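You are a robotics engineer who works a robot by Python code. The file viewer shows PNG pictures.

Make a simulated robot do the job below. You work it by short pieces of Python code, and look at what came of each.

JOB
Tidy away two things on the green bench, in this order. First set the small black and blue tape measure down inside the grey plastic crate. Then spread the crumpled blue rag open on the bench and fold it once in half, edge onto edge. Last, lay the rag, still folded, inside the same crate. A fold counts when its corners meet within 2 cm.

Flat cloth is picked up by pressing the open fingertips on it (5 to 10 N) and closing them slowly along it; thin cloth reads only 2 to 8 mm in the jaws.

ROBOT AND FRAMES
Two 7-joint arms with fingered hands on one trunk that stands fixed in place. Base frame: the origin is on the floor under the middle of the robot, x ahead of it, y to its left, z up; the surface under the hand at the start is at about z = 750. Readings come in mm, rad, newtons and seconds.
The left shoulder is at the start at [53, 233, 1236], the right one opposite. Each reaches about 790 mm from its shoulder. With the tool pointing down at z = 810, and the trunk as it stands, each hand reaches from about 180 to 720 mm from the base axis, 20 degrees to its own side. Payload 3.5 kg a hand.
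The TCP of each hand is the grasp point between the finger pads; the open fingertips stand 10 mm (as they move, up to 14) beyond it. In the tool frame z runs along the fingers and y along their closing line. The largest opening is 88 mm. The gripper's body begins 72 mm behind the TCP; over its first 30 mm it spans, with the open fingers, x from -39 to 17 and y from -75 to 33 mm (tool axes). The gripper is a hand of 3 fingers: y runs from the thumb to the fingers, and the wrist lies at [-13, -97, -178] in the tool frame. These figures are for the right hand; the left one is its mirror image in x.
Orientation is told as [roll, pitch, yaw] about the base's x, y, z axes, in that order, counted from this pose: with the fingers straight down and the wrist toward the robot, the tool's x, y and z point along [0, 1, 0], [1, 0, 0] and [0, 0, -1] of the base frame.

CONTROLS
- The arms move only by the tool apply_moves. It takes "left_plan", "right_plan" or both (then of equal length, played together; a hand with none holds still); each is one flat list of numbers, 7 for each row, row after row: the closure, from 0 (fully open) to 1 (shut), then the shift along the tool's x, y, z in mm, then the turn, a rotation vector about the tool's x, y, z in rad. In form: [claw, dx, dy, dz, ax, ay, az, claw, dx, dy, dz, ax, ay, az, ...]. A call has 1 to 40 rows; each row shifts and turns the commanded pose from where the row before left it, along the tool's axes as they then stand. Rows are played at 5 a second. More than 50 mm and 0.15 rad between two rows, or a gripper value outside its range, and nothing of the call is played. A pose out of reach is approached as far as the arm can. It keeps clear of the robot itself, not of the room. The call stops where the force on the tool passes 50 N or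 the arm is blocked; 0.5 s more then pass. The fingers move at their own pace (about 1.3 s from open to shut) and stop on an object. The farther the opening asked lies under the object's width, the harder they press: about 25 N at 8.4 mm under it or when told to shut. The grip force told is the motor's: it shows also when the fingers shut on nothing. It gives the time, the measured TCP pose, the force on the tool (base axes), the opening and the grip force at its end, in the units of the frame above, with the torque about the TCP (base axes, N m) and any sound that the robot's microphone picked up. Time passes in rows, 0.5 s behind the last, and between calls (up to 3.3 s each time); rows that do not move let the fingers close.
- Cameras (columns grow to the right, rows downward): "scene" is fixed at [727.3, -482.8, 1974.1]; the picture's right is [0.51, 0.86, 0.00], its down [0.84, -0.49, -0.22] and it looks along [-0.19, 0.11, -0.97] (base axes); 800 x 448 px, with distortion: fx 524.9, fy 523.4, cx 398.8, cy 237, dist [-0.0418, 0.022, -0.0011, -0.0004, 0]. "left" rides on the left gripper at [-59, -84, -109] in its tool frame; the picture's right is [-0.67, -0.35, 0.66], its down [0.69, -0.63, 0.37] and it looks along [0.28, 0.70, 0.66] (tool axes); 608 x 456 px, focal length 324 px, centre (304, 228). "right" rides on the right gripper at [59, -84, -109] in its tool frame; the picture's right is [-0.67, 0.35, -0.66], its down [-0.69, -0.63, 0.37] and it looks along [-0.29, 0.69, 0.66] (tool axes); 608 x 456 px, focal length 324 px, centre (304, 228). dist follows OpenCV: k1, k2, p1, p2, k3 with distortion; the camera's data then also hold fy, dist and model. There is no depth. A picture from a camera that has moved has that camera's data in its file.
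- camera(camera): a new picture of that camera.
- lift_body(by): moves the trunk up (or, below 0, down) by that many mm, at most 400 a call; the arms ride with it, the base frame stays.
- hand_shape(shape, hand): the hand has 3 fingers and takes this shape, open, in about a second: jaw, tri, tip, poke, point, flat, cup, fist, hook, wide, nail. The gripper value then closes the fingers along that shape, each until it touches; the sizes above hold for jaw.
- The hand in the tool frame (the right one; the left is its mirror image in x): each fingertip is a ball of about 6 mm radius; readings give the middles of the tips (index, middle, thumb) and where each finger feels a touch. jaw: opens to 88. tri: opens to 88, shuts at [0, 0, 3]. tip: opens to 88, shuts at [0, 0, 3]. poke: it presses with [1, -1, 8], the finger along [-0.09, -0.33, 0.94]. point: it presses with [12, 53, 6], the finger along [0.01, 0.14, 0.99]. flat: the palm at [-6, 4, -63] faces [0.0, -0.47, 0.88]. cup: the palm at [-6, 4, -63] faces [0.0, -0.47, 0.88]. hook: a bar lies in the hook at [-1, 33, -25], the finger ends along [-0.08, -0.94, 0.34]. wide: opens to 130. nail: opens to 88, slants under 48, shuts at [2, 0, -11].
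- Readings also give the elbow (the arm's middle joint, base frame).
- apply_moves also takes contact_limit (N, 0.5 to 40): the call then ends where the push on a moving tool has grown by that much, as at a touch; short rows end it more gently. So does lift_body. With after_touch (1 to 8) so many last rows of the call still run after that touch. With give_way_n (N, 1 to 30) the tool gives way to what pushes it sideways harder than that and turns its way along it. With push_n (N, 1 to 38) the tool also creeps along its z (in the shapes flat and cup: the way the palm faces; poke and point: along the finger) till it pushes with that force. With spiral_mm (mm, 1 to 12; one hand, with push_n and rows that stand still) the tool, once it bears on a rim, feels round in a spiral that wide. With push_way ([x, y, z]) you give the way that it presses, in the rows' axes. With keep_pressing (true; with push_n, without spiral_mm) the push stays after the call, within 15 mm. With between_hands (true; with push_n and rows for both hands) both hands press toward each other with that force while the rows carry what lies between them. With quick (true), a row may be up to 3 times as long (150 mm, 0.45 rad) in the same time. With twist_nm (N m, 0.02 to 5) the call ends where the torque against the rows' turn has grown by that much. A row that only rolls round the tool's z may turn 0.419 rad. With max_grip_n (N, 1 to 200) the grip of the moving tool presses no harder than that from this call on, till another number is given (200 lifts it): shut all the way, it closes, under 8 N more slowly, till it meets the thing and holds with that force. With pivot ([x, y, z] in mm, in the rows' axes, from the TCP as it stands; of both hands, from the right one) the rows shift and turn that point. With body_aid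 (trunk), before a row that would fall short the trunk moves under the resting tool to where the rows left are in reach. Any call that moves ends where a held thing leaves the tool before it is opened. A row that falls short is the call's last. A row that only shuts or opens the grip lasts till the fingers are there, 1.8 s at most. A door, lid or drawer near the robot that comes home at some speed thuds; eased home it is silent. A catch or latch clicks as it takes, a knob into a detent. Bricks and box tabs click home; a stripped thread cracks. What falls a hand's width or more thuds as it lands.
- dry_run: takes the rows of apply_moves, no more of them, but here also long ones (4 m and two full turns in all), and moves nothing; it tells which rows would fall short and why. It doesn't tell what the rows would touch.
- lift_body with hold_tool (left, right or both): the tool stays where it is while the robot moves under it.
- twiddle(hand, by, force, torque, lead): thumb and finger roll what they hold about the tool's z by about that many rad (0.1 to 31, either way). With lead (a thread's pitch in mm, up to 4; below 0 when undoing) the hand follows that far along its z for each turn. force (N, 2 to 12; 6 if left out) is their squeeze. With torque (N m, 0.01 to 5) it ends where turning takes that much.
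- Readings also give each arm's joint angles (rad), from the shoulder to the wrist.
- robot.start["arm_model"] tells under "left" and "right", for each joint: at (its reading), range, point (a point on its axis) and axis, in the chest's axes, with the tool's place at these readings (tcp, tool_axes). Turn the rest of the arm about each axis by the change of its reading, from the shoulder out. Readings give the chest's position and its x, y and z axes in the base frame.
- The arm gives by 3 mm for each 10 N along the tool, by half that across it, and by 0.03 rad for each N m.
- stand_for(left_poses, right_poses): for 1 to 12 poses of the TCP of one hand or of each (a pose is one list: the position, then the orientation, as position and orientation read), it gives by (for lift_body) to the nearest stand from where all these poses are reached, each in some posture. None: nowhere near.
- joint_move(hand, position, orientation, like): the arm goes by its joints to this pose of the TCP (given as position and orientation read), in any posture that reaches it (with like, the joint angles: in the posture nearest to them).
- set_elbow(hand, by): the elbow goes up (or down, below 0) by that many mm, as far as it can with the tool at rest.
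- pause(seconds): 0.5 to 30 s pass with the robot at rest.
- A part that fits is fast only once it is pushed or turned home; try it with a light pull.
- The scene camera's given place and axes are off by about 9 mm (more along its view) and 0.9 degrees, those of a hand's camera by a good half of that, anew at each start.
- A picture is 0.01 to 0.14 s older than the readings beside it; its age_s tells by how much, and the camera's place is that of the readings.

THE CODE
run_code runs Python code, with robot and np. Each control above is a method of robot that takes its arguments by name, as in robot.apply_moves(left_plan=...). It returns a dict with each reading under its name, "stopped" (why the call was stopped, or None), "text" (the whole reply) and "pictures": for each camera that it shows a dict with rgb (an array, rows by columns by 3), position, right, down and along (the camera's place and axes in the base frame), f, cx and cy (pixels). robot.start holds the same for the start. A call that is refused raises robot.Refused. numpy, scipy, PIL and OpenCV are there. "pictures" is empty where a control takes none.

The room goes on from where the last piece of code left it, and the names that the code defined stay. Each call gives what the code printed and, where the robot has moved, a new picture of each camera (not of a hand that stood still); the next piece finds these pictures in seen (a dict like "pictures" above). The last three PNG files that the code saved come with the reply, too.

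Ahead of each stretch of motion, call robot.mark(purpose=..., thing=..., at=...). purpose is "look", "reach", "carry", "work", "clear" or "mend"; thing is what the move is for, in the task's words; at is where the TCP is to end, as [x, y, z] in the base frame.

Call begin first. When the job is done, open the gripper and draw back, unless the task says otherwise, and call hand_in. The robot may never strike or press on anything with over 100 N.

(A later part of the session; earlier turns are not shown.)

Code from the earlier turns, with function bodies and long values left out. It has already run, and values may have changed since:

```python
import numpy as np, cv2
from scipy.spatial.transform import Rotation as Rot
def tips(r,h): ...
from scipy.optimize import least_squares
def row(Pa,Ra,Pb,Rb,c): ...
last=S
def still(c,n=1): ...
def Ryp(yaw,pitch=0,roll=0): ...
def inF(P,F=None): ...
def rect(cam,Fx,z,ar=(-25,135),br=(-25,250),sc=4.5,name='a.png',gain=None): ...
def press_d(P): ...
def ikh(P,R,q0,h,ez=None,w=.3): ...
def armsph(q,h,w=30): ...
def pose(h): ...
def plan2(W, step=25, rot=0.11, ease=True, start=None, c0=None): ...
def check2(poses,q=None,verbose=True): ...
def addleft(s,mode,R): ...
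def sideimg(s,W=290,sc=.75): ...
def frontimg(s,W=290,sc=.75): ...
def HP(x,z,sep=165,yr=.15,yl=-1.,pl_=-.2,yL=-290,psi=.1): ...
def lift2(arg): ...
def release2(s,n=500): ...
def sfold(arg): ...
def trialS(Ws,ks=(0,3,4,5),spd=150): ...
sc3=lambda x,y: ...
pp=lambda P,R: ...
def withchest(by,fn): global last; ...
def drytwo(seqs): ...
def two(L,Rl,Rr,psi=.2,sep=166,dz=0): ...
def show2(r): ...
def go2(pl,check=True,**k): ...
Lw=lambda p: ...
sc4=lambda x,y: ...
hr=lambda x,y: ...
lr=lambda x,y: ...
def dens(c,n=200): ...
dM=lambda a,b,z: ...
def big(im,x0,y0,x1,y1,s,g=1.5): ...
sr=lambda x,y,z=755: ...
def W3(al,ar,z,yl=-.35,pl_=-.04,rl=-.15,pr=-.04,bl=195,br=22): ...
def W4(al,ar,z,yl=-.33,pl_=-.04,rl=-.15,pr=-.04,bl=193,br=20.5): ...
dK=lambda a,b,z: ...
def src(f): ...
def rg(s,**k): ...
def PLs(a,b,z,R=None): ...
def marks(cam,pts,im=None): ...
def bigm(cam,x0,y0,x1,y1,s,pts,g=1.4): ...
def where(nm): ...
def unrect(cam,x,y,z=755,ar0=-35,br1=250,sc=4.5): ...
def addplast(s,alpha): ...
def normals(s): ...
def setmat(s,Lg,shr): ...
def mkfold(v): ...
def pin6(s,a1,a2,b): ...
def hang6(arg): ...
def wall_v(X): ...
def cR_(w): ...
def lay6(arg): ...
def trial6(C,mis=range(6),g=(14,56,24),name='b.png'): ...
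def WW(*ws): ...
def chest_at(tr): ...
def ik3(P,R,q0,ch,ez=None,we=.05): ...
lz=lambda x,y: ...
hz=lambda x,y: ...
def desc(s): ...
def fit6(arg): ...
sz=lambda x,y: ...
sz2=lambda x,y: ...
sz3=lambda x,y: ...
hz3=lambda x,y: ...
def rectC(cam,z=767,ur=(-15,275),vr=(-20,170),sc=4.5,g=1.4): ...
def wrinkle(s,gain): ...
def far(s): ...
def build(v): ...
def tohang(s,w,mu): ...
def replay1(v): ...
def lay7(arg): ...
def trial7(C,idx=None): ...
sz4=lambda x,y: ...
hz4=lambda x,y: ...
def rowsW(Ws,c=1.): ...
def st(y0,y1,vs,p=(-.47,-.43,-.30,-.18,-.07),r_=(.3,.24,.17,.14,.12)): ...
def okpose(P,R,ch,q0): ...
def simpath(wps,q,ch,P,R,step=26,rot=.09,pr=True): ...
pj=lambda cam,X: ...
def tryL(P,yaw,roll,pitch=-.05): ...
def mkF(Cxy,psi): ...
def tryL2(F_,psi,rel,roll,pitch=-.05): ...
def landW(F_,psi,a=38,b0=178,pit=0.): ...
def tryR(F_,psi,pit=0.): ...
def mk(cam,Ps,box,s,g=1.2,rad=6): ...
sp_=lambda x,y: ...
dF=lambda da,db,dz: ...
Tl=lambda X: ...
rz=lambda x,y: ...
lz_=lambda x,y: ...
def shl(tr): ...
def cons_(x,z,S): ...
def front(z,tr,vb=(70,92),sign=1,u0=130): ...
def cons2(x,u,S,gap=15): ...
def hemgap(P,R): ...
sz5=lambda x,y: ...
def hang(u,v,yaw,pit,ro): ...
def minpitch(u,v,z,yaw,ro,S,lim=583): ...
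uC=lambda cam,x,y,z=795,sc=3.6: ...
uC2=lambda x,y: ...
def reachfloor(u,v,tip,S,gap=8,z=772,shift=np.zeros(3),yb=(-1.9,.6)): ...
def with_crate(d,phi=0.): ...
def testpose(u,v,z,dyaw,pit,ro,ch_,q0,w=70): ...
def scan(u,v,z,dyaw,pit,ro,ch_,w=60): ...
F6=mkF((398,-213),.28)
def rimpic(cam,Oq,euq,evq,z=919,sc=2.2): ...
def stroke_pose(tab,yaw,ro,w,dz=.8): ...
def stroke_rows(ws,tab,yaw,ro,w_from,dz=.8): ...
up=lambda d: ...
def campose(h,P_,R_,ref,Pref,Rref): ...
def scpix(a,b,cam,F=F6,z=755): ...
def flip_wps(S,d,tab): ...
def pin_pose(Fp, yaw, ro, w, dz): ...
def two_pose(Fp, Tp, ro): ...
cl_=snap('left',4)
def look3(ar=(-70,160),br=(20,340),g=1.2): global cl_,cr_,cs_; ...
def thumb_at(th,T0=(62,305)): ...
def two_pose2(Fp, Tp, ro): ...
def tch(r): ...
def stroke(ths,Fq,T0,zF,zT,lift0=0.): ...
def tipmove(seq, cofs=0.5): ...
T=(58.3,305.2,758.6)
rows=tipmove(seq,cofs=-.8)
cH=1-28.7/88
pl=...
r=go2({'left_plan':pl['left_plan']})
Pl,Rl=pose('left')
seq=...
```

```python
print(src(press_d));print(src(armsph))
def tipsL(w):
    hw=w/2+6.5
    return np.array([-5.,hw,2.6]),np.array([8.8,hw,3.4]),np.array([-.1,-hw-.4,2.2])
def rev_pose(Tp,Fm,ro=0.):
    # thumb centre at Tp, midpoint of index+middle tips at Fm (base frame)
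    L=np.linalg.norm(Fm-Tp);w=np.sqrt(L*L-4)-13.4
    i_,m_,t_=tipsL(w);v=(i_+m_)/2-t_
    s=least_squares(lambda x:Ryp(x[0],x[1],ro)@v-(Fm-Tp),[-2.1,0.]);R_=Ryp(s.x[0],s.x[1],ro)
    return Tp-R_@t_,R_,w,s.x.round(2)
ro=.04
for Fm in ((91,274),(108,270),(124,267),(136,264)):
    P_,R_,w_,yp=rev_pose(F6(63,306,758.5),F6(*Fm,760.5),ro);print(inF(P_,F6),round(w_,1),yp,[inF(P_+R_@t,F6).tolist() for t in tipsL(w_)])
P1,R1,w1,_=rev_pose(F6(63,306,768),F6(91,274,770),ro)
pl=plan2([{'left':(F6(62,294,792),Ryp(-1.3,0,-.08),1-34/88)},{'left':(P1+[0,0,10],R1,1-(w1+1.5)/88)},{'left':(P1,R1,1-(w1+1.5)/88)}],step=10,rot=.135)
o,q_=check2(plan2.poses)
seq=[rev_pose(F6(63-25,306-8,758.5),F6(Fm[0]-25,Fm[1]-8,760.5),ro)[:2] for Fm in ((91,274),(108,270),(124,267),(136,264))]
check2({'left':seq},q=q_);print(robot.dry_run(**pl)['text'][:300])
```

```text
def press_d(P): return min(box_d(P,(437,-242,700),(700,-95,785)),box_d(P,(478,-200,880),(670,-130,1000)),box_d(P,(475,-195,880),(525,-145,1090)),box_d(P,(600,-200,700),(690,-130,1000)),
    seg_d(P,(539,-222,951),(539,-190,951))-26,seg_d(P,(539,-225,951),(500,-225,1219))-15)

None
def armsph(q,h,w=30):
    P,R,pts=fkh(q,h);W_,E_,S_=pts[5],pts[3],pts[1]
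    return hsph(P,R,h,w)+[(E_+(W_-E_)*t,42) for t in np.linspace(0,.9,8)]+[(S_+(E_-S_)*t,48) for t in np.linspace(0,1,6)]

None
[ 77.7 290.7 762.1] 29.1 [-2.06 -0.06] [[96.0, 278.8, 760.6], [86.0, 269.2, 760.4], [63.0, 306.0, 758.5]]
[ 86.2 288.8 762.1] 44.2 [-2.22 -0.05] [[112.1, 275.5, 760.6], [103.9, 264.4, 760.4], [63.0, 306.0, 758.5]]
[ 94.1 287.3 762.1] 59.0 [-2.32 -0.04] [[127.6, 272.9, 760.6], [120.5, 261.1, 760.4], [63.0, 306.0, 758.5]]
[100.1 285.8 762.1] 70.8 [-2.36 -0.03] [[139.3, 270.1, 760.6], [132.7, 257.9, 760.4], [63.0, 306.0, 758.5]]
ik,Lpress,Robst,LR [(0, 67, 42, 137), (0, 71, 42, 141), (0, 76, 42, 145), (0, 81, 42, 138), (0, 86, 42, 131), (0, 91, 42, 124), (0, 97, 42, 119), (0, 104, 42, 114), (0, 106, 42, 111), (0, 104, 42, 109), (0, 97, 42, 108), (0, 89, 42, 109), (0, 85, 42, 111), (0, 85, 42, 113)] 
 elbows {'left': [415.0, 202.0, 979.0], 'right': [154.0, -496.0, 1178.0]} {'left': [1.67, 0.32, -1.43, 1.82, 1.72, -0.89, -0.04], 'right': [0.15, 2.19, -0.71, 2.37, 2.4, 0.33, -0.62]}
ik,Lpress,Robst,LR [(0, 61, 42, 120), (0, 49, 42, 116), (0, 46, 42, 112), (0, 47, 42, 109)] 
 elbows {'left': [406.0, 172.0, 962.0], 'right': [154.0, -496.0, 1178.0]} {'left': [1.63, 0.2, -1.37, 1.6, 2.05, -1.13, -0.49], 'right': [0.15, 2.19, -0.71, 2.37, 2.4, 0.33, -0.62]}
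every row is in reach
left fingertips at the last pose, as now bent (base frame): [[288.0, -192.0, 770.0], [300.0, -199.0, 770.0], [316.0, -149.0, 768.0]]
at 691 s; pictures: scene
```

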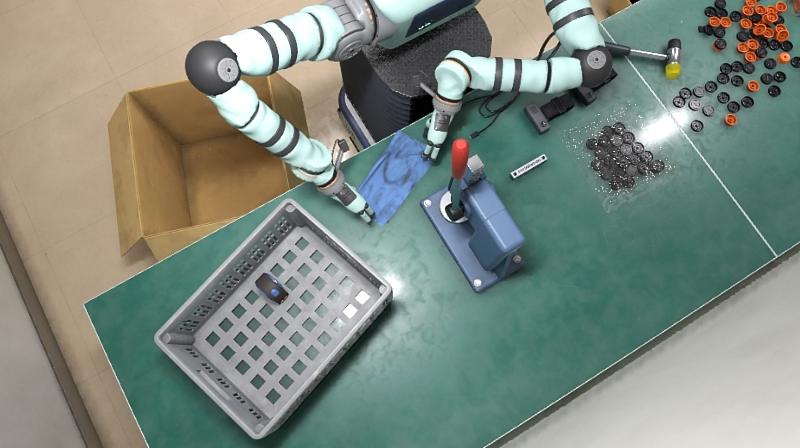

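```python
cO=1-(w1+1.5)/88
robot.mark(purpose='reach',thing='blue rag',at=P1.round().tolist())
r=go2(pl);look3();print(last['left_fingertips'])
rect(cl_,F6,753,ar=(-30,150),br=(200,340),sc=5,name='c.png');
```

```text
t 693.9 stopped None
  left P [303.2, -171.2, 773.0] o [0.04, -0.069, -2.055] F [0.6, 0.0, -0.4] w 31.2 g 0.1 elbow [415.9, 198.5, 999.6] q [1.73, 0.33, -1.49, 1.84, 1.72, -0.8, -0.04]
  right P [384.8, -365.6, 763.7] o [0.14, -0.071, 0.187] F [0.3, -0.9, 2.6] w 35.9 g 0.1 elbow [151.8, -494.9, 1180.9] q [0.14, 2.18, -0.71, 2.37, 2.41, 0.33, -0.62]
left [[98.0, 278.3, 770.8], [87.9, 268.8, 771.6], [64.2, 306.8, 768.6]]
right [[30.3, 84.5, 763.1], [31.9, 70.6, 760.7], [78.4, 83.6, 758.6]]
[[-5.1, 21.3, 3.5], [8.8, 21.2, 3.2], [-0.4, -22.7, 2.8]]
at 694 s; pictures: scene, left, a.png, b.png, c.png
```

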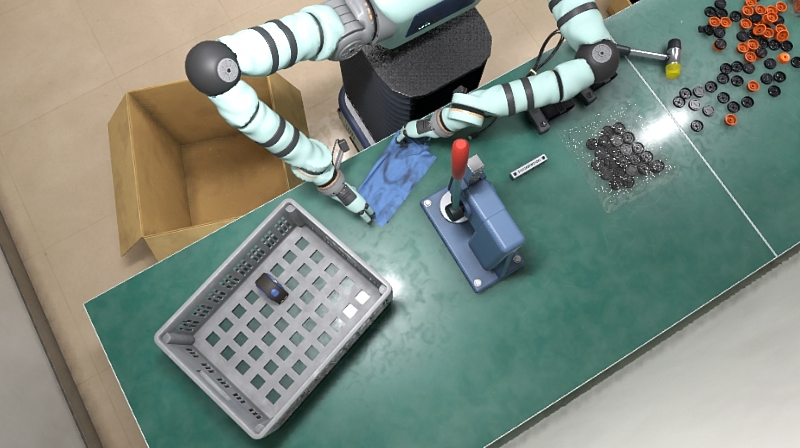

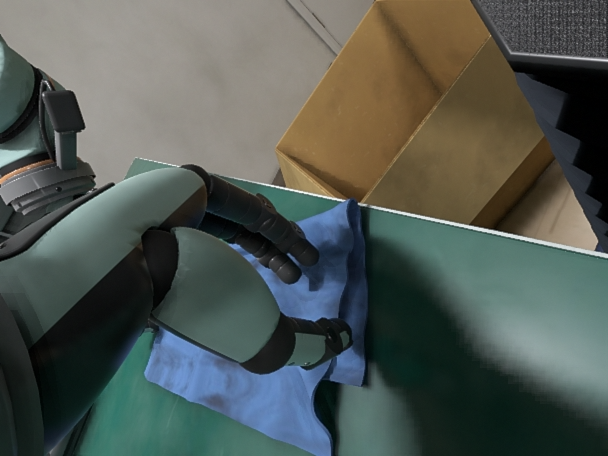

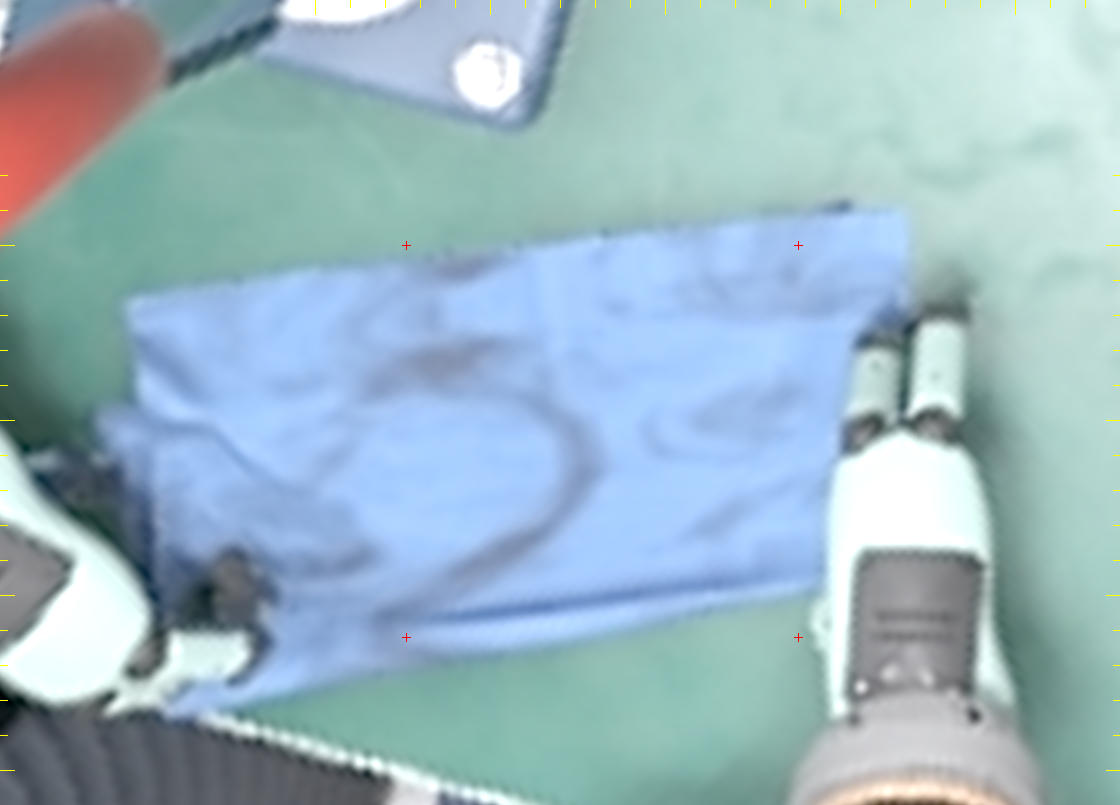

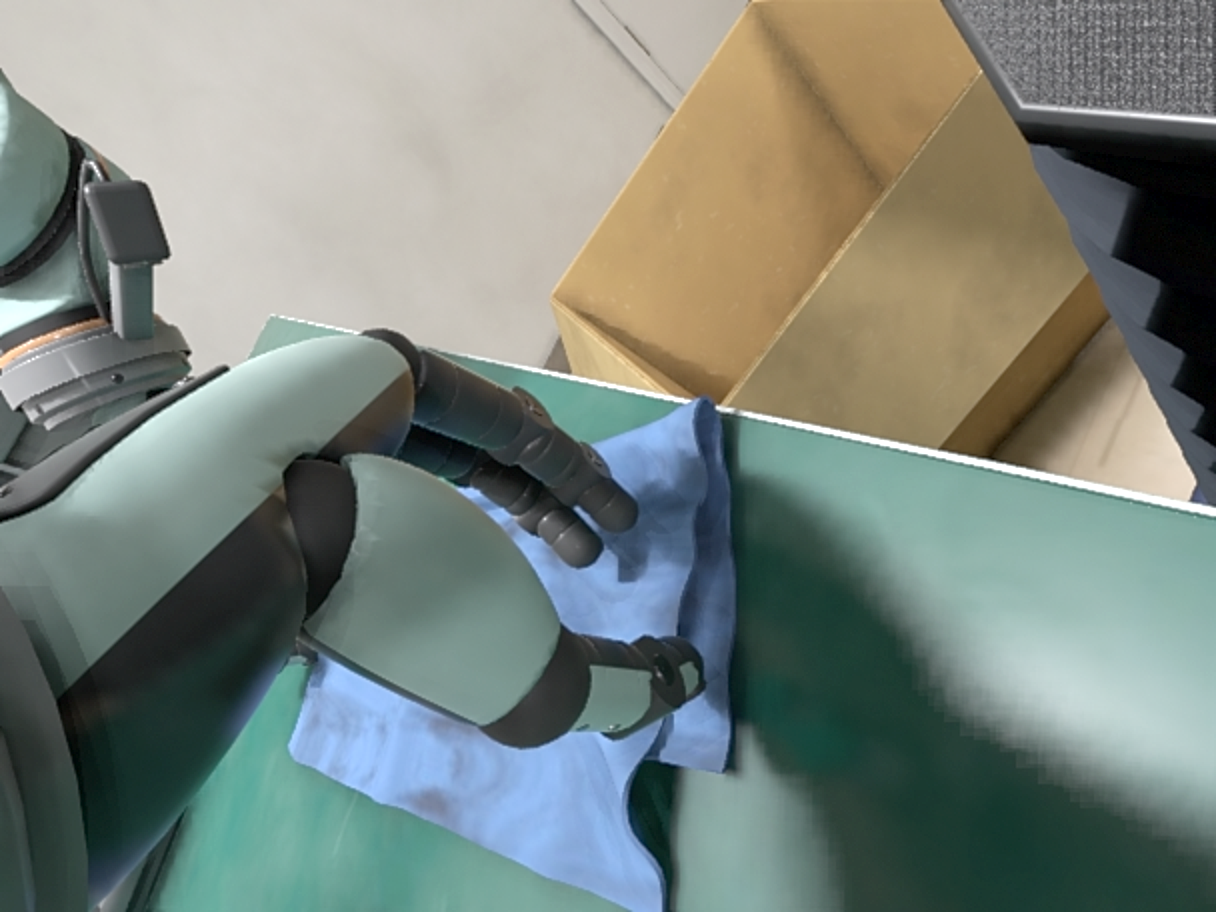

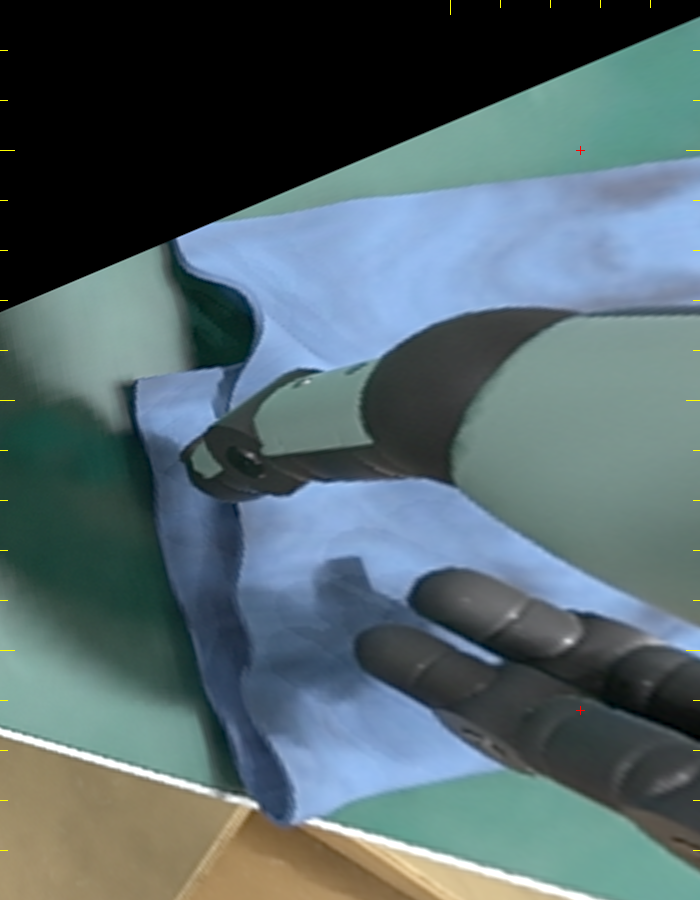

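```python
Pl,Rl=pose('left');tp=tips(last,'left');ft=np.array(last['left_fingertips'])
def fit_pose(ft,targets,Rg,wts=(1,1,1)):
    # pose that puts the three tips (tool coords ft) nearest to the targets, z weighted high
    T=np.array(targets)
    def res(x):
        R_=Rot.from_rotvec(x[3:]).as_matrix()@Rg;e=(x[:3]+ft@R_.T-T)*np.array(wts)[:,None];e[:,2]*=5;return e.ravel()
    s=least_squares(res,np.r_[T.mean(0),0,0,0]);return s.x[:3],Rot.from_rotvec(s.x[3:]).as_matrix()@Rg
P1,R1=fit_pose(ft,[F6(96.3,277.3,761.2),F6(86,267.8,761.2),F6(62,305.6,759.2)],Rl)
print([inF(P1+R1@t,F6).tolist() for t in ft])
pl=plan2([{'left':(P1,R1,cO)}],step=4,rot=.05,ease=False)
robot.mark(purpose='reach',thing='blue rag',at=P1.round().tolist())
r=go2(pl);print([inF(t,F6).tolist() for t in tips(last,'left')])
r=go2({'left_plan':list(still(cO,4))},push_n=4);tch(r);look3();print(last['left_fingertips'])
```

```text
[[96.1, 277.4, 761.2], [86.1, 267.7, 761.2], [62.1, 305.6, 759.2]]
t 694.9 stopped None
  left P [306.4, -172.6, 763.4] o [-0.017, -0.059, -2.062] F [0.0, -1.1, 0.6] w 31.2 g 0.0 elbow [415.4, 192.7, 991.5] q [1.71, 0.3, -1.49, 1.77, 1.84, -0.84, -0.13]
  right P [384.8, -365.6, 763.6] o [0.14, -0.071, 0.187] F [0.0, -0.1, 3.2] w 36.0 g 0.0 elbow [151.8, -494.9, 1180.9] q [0.14, 2.18, -0.71, 2.37, 2.41, 0.33, -0.63]
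[[95.5, 276.3, 761.2], [85.5, 266.7, 761.3], [61.5, 304.6, 759.3]]
t 696.0 stopped None
  left P [305.7, -172.0, 762.1] o [-0.018, -0.057, -2.06] F [0.7, 0.8, 3.2] w 31.4 g 0.0 elbow [412.3, 193.7, 993.9] q [1.71, 0.3, -1.49, 1.76, 1.84, -0.84, -0.13]
  right P [384.6, -365.5, 763.5] o [0.14, -0.074, 0.188] F [0.1, 0.6, 4.0] w 36.0 g 0.1 elbow [151.8, -494.9, 1180.9] q [0.14, 2.18, -0.71, 2.37, 2.41, 0.33, -0.63]
[]
left [[96.0, 277.1, 759.9], [85.9, 267.5, 760.0], [62.0, 305.4, 758.0]]
right [[30.5, 84.7, 763.0], [32.0, 70.8, 760.6], [78.6, 83.3, 759.7]]
[[-5.1, 21.3, 3.5], [8.8, 21.2, 3.2], [-0.4, -22.7, 2.8]]
at 696 s; pictures: scene, left, a.png, b.png, c.png
```

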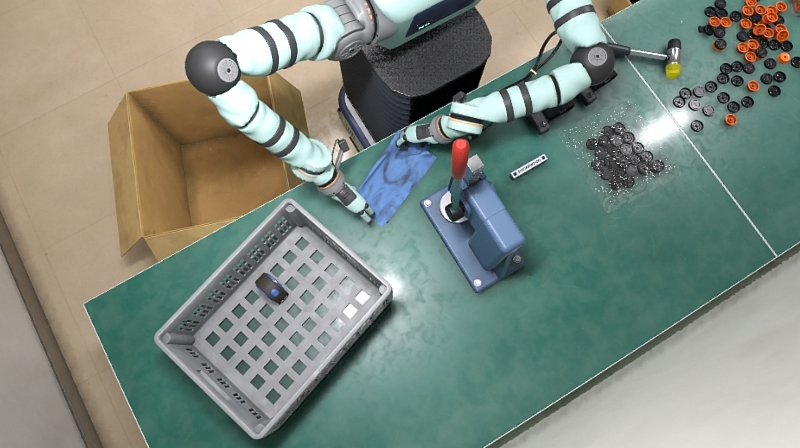

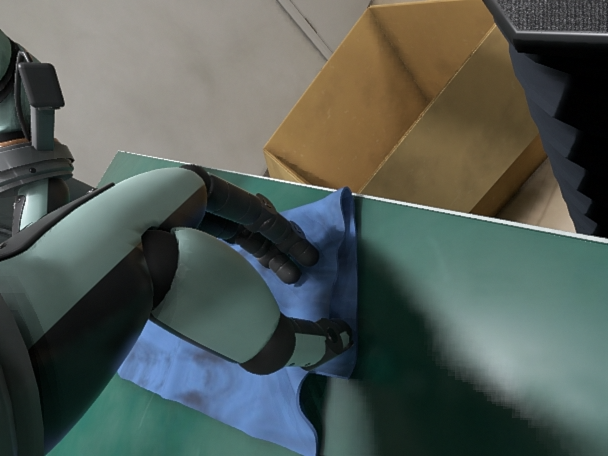

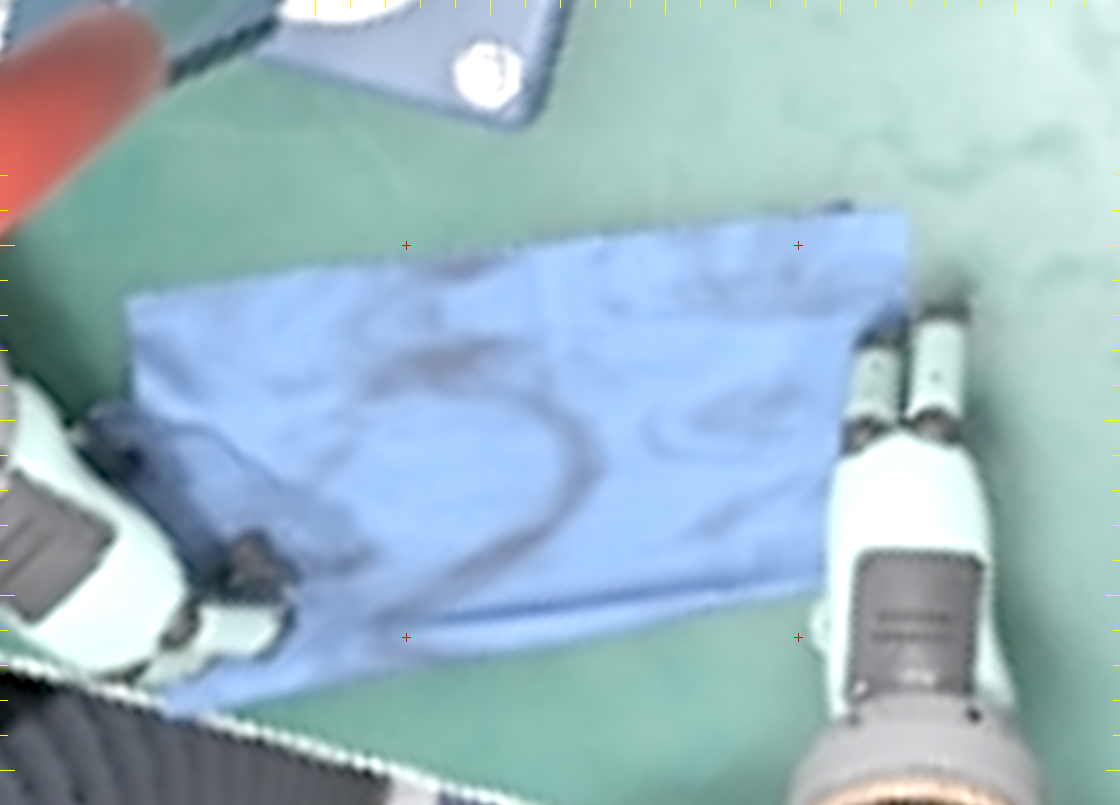

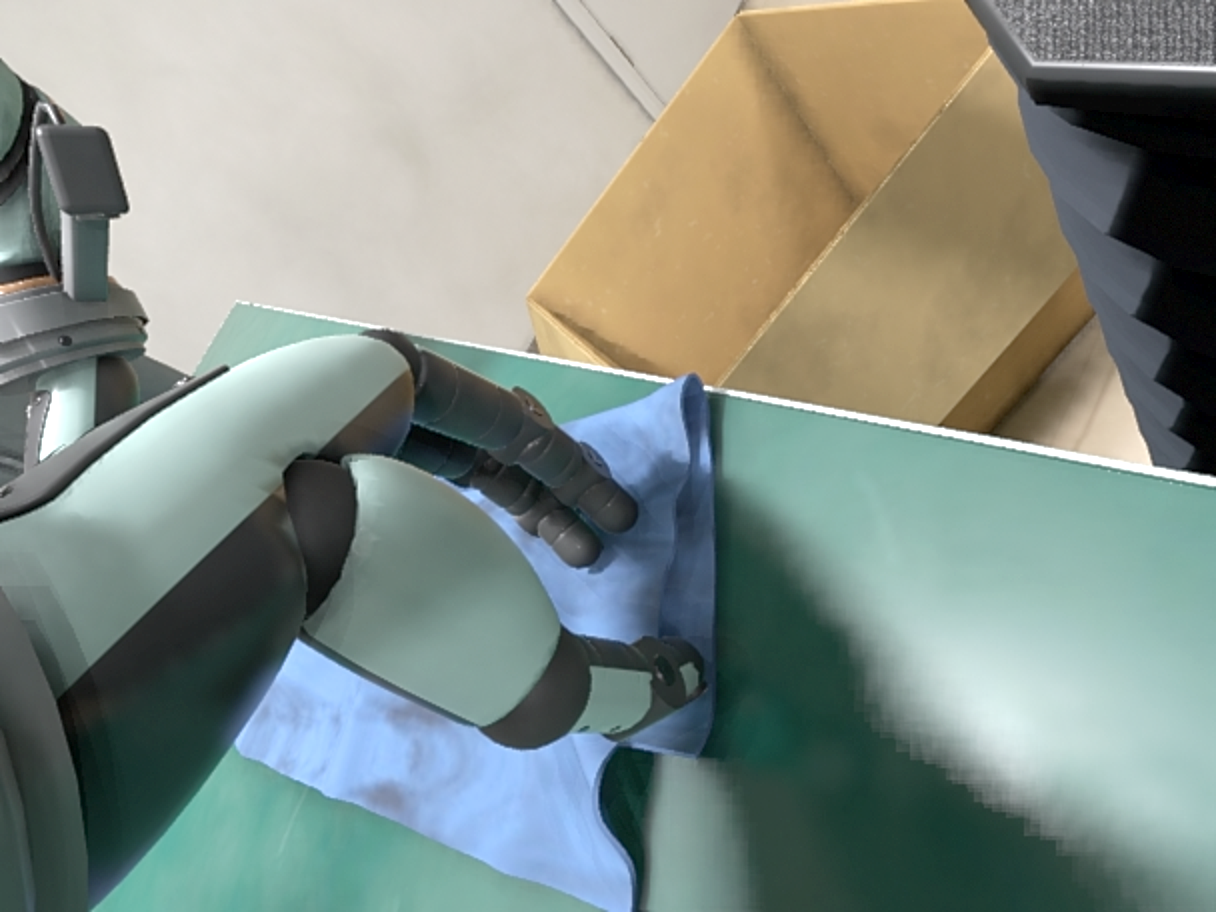

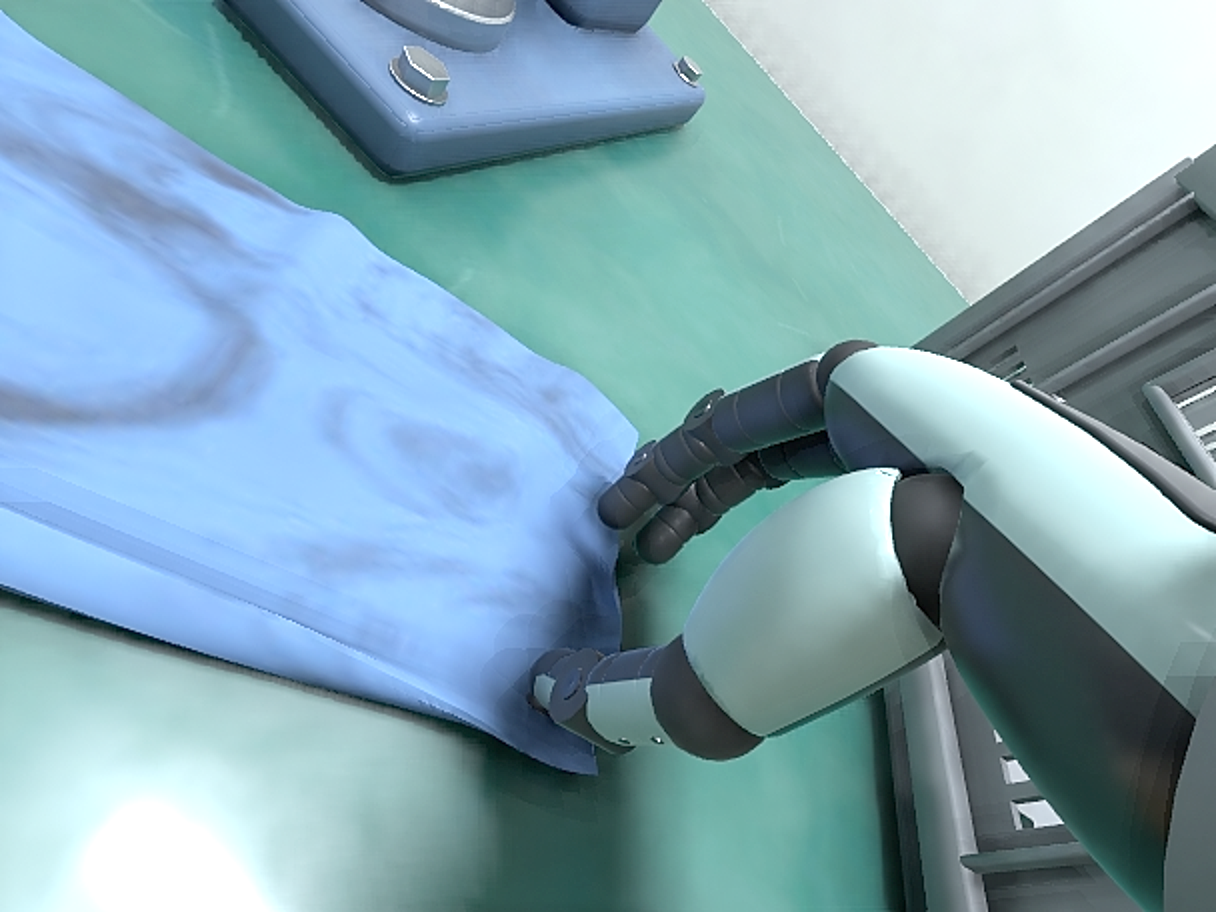

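```python
Pl,Rl=pose('left');Pr,Rr=pose('right');d=F6(-24,-5,0)-F6(0,0,0)
pl=plan2([{'left':(Pl+d,Rl,cO),'right':(Pr+d,Rr,1-36/130)}],step=5,rot=.05);check2(plan2.poses)
robot.mark(purpose='work',thing='blue rag',at=(Pl+d).round().tolist())
r=go2(pl);tch(r);look3();print(last['left_fingertips'])
```

```text
ik,Lpress,Robst,LR [(0, 71, 38, 115), (0, 66, 37, 115), (0, 62, 35, 115), (0, 58, 34, 115), (0, 54, 33, 115), (0, 51, 33, 115)] 
 elbows {'left': [415.0, 198.0, 986.0], 'right': [166.0, -500.0, 1167.0]} {'left': [1.69, 0.31, -1.47, 1.68, 1.92, -0.88, -0.24], 'right': [-0.06, 2.15, -0.45, 2.28, 2.58, 0.28, -0.73]}
t 697.7 stopped None
  left P [330.2, -169.2, 761.1] o [-0.017, -0.057, -2.06] F [-0.1, -0.1, 3.7] w 30.8 g 0.0 elbow [415.5, 199.8, 986.6] q [1.69, 0.32, -1.46, 1.7, 1.92, -0.88, -0.22]
  right P [409.0, -363.6, 762.8] o [0.14, -0.074, 0.188] F [-0.1, 0.4, 1.3] w 36.6 g 0.2 elbow [166.3, -494.9, 1175.3] q [-0.06, 2.18, -0.45, 2.3, 2.51, 0.3, -0.65]
[]
left [[71.7, 273.0, 758.9], [61.6, 263.4, 759.0], [37.7, 301.3, 757.0]]
right [[6.5, 79.8, 762.3], [8.0, 65.8, 759.9], [54.6, 78.4, 759.0]]
[[-5.1, 21.3, 3.5], [8.8, 21.2, 3.2], [-0.4, -22.7, 2.8]]
at 698 s; pictures: scene, right, left, a.png, b.png, c.png
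```

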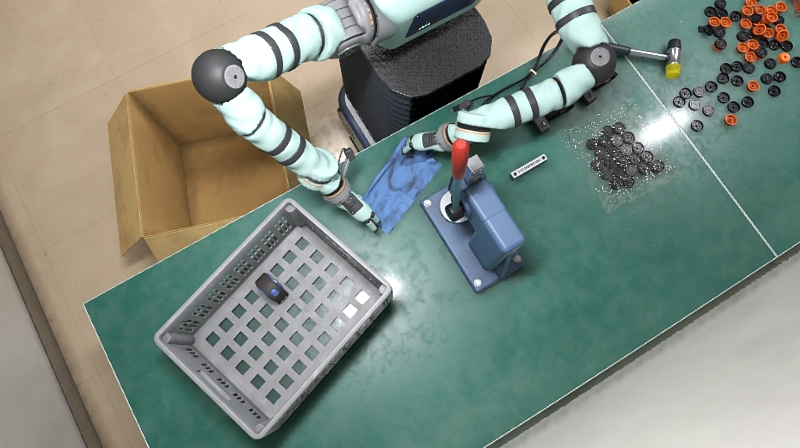

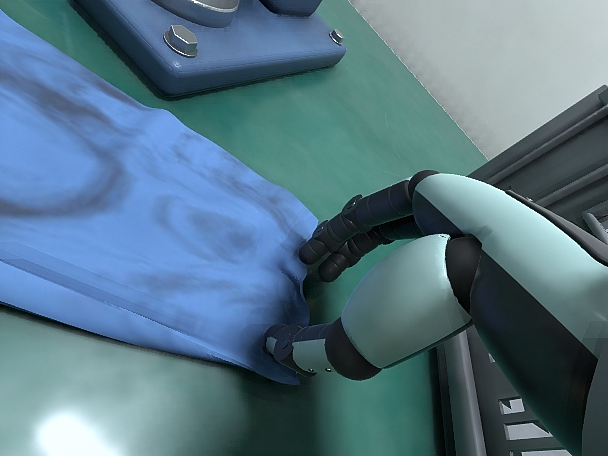

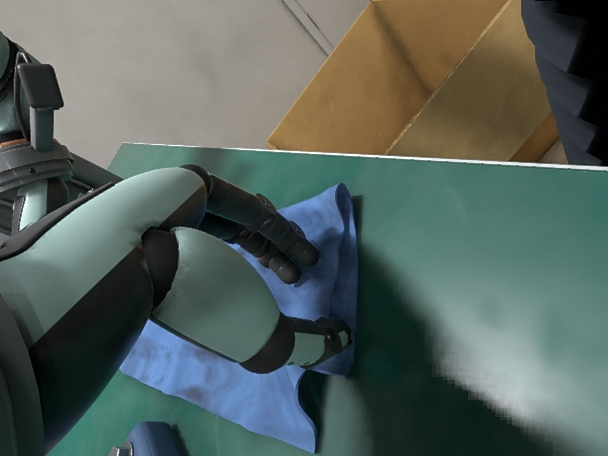

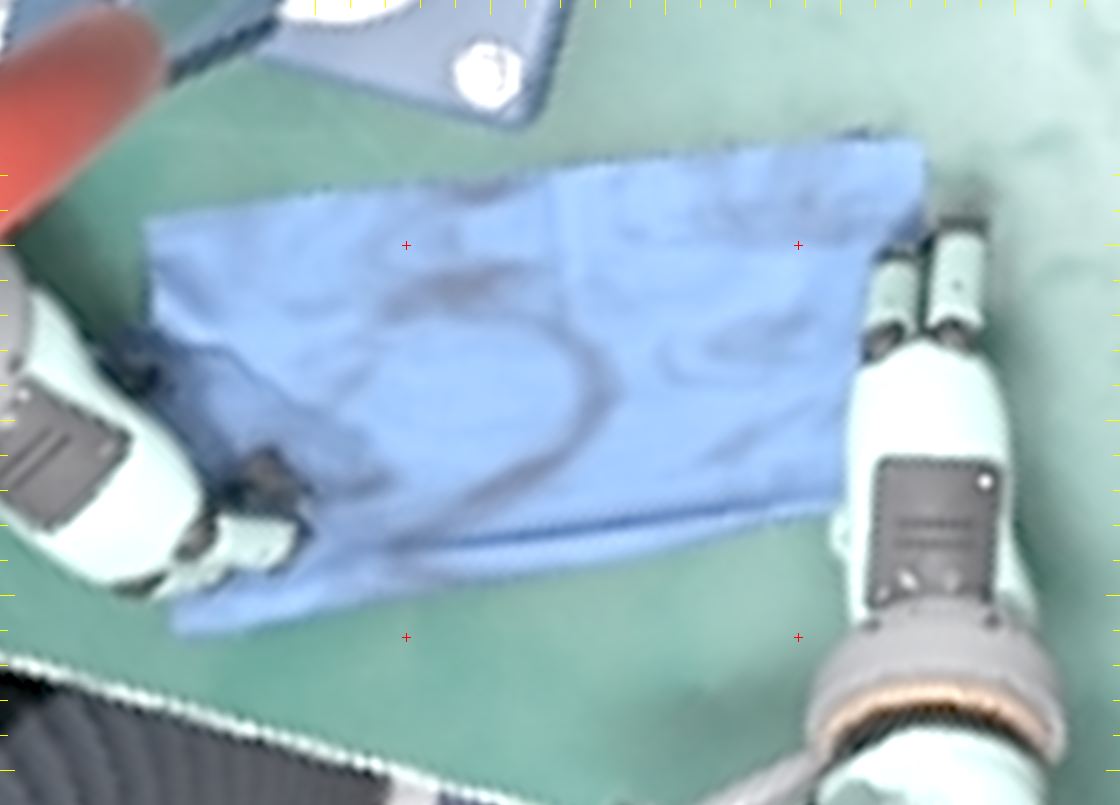

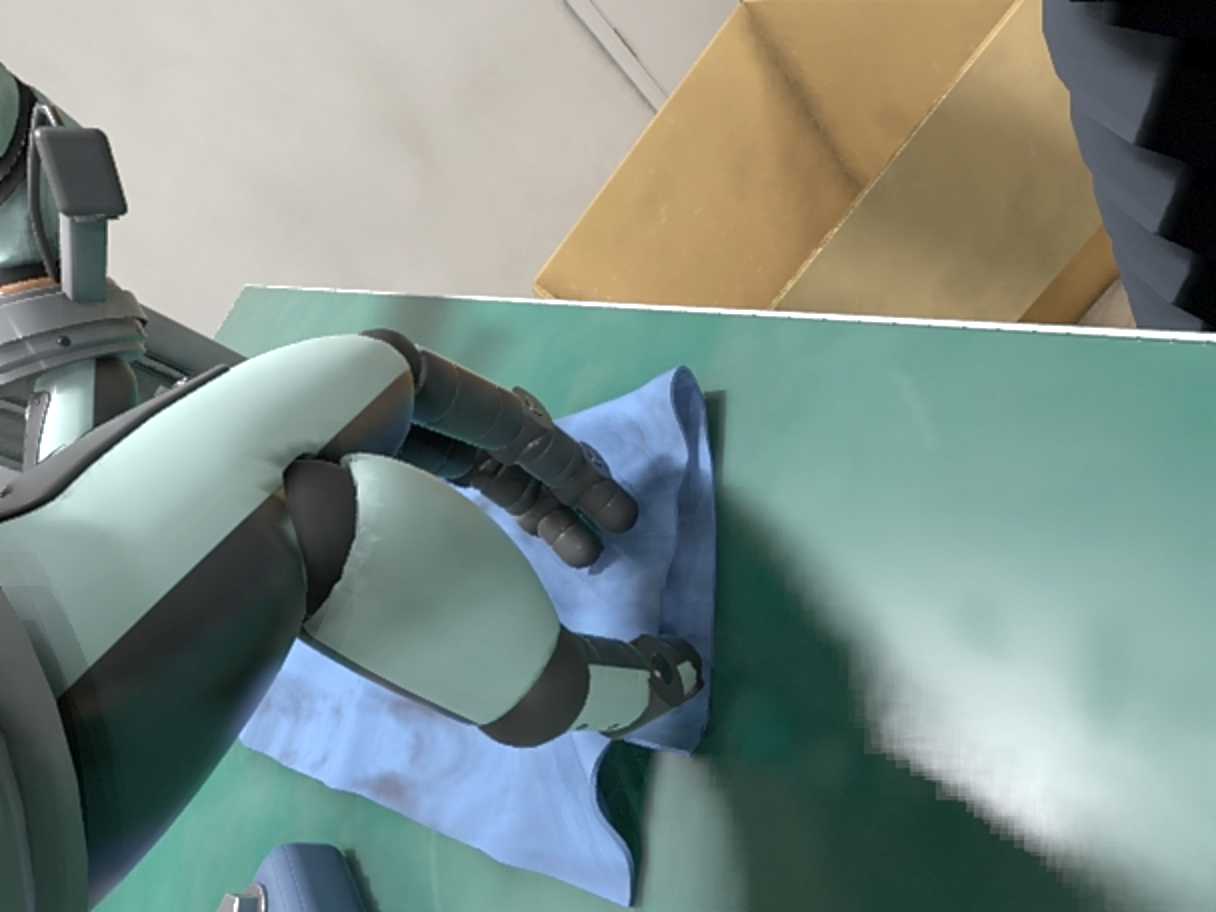

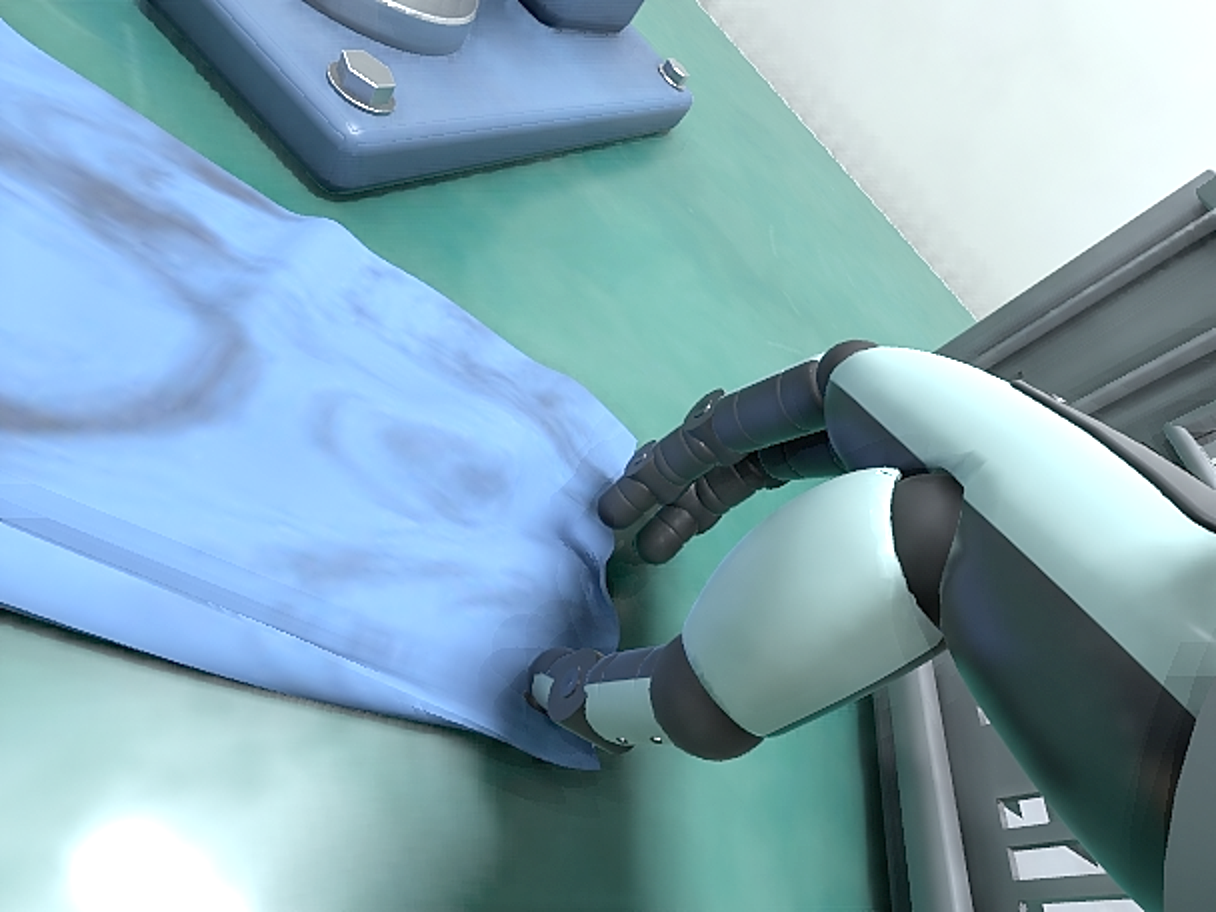

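```python
def revmove(seq,ro=-.017,cofs=1.0):
    ps=[rev_pose(F6(*t),F6(*f),ro)[:3] for t,f in seq];rows=[]
    for (Pa,Ra,wa),(Pb,Rb,wb) in zip(ps[:-1],ps[1:]): rows+=list(row(Pa,Ra,Pb,Rb,float(1-(wb+cofs)/88)))
    print('w',[round(float(p[2]),1) for p in ps]);revmove.ps=ps
    return [float(x) for x in rows]
T=(37.7,301.3,757.0)
seq=[(T,(66.6+4.4*i,268.2-.2*i,759+(.3 if i else 0))) for i in range(5)]
rows=revmove(seq)
robot.mark(purpose='work',thing='blue rag',at=revmove.ps[-1][0].round().tolist())
r=go2({'left_plan':rows});tch(r);look3();print(last['left_fingertips'])
```

```text
w [30.5, 33.7, 37.0, 40.5, 44.2]
t 699.0 stopped None
  left P [323.0, -173.7, 762.2] o [-0.021, -0.046, -2.274] F [-0.1, -0.6, 3.1] w 48.5 g 7.5 elbow [409.5, 181.4, 977.6] q [1.67, 0.25, -1.42, 1.6, 2.12, -1.06, -0.47]
  right P [409.0, -363.9, 763.8] o [0.14, -0.074, 0.188] F [-0.3, 0.3, 3.5] w 33.6 g 0.2 elbow [166.3, -494.9, 1175.3] q [-0.06, 2.18, -0.45, 2.3, 2.51, 0.3, -0.65]
[]
left [[87.4, 270.8, 760.7], [79.9, 259.1, 760.3], [34.4, 301.9, 757.6]]
right [[6.6, 79.5, 763.3], [8.1, 65.6, 760.9], [54.6, 78.8, 758.9]]
[[-4.7, 28.2, 2.9], [9.2, 28.4, 3.0], [-1.2, -33.2, 3.1]]
at 699 s; pictures: scene, right, left, a.png, b.png, c.png
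```

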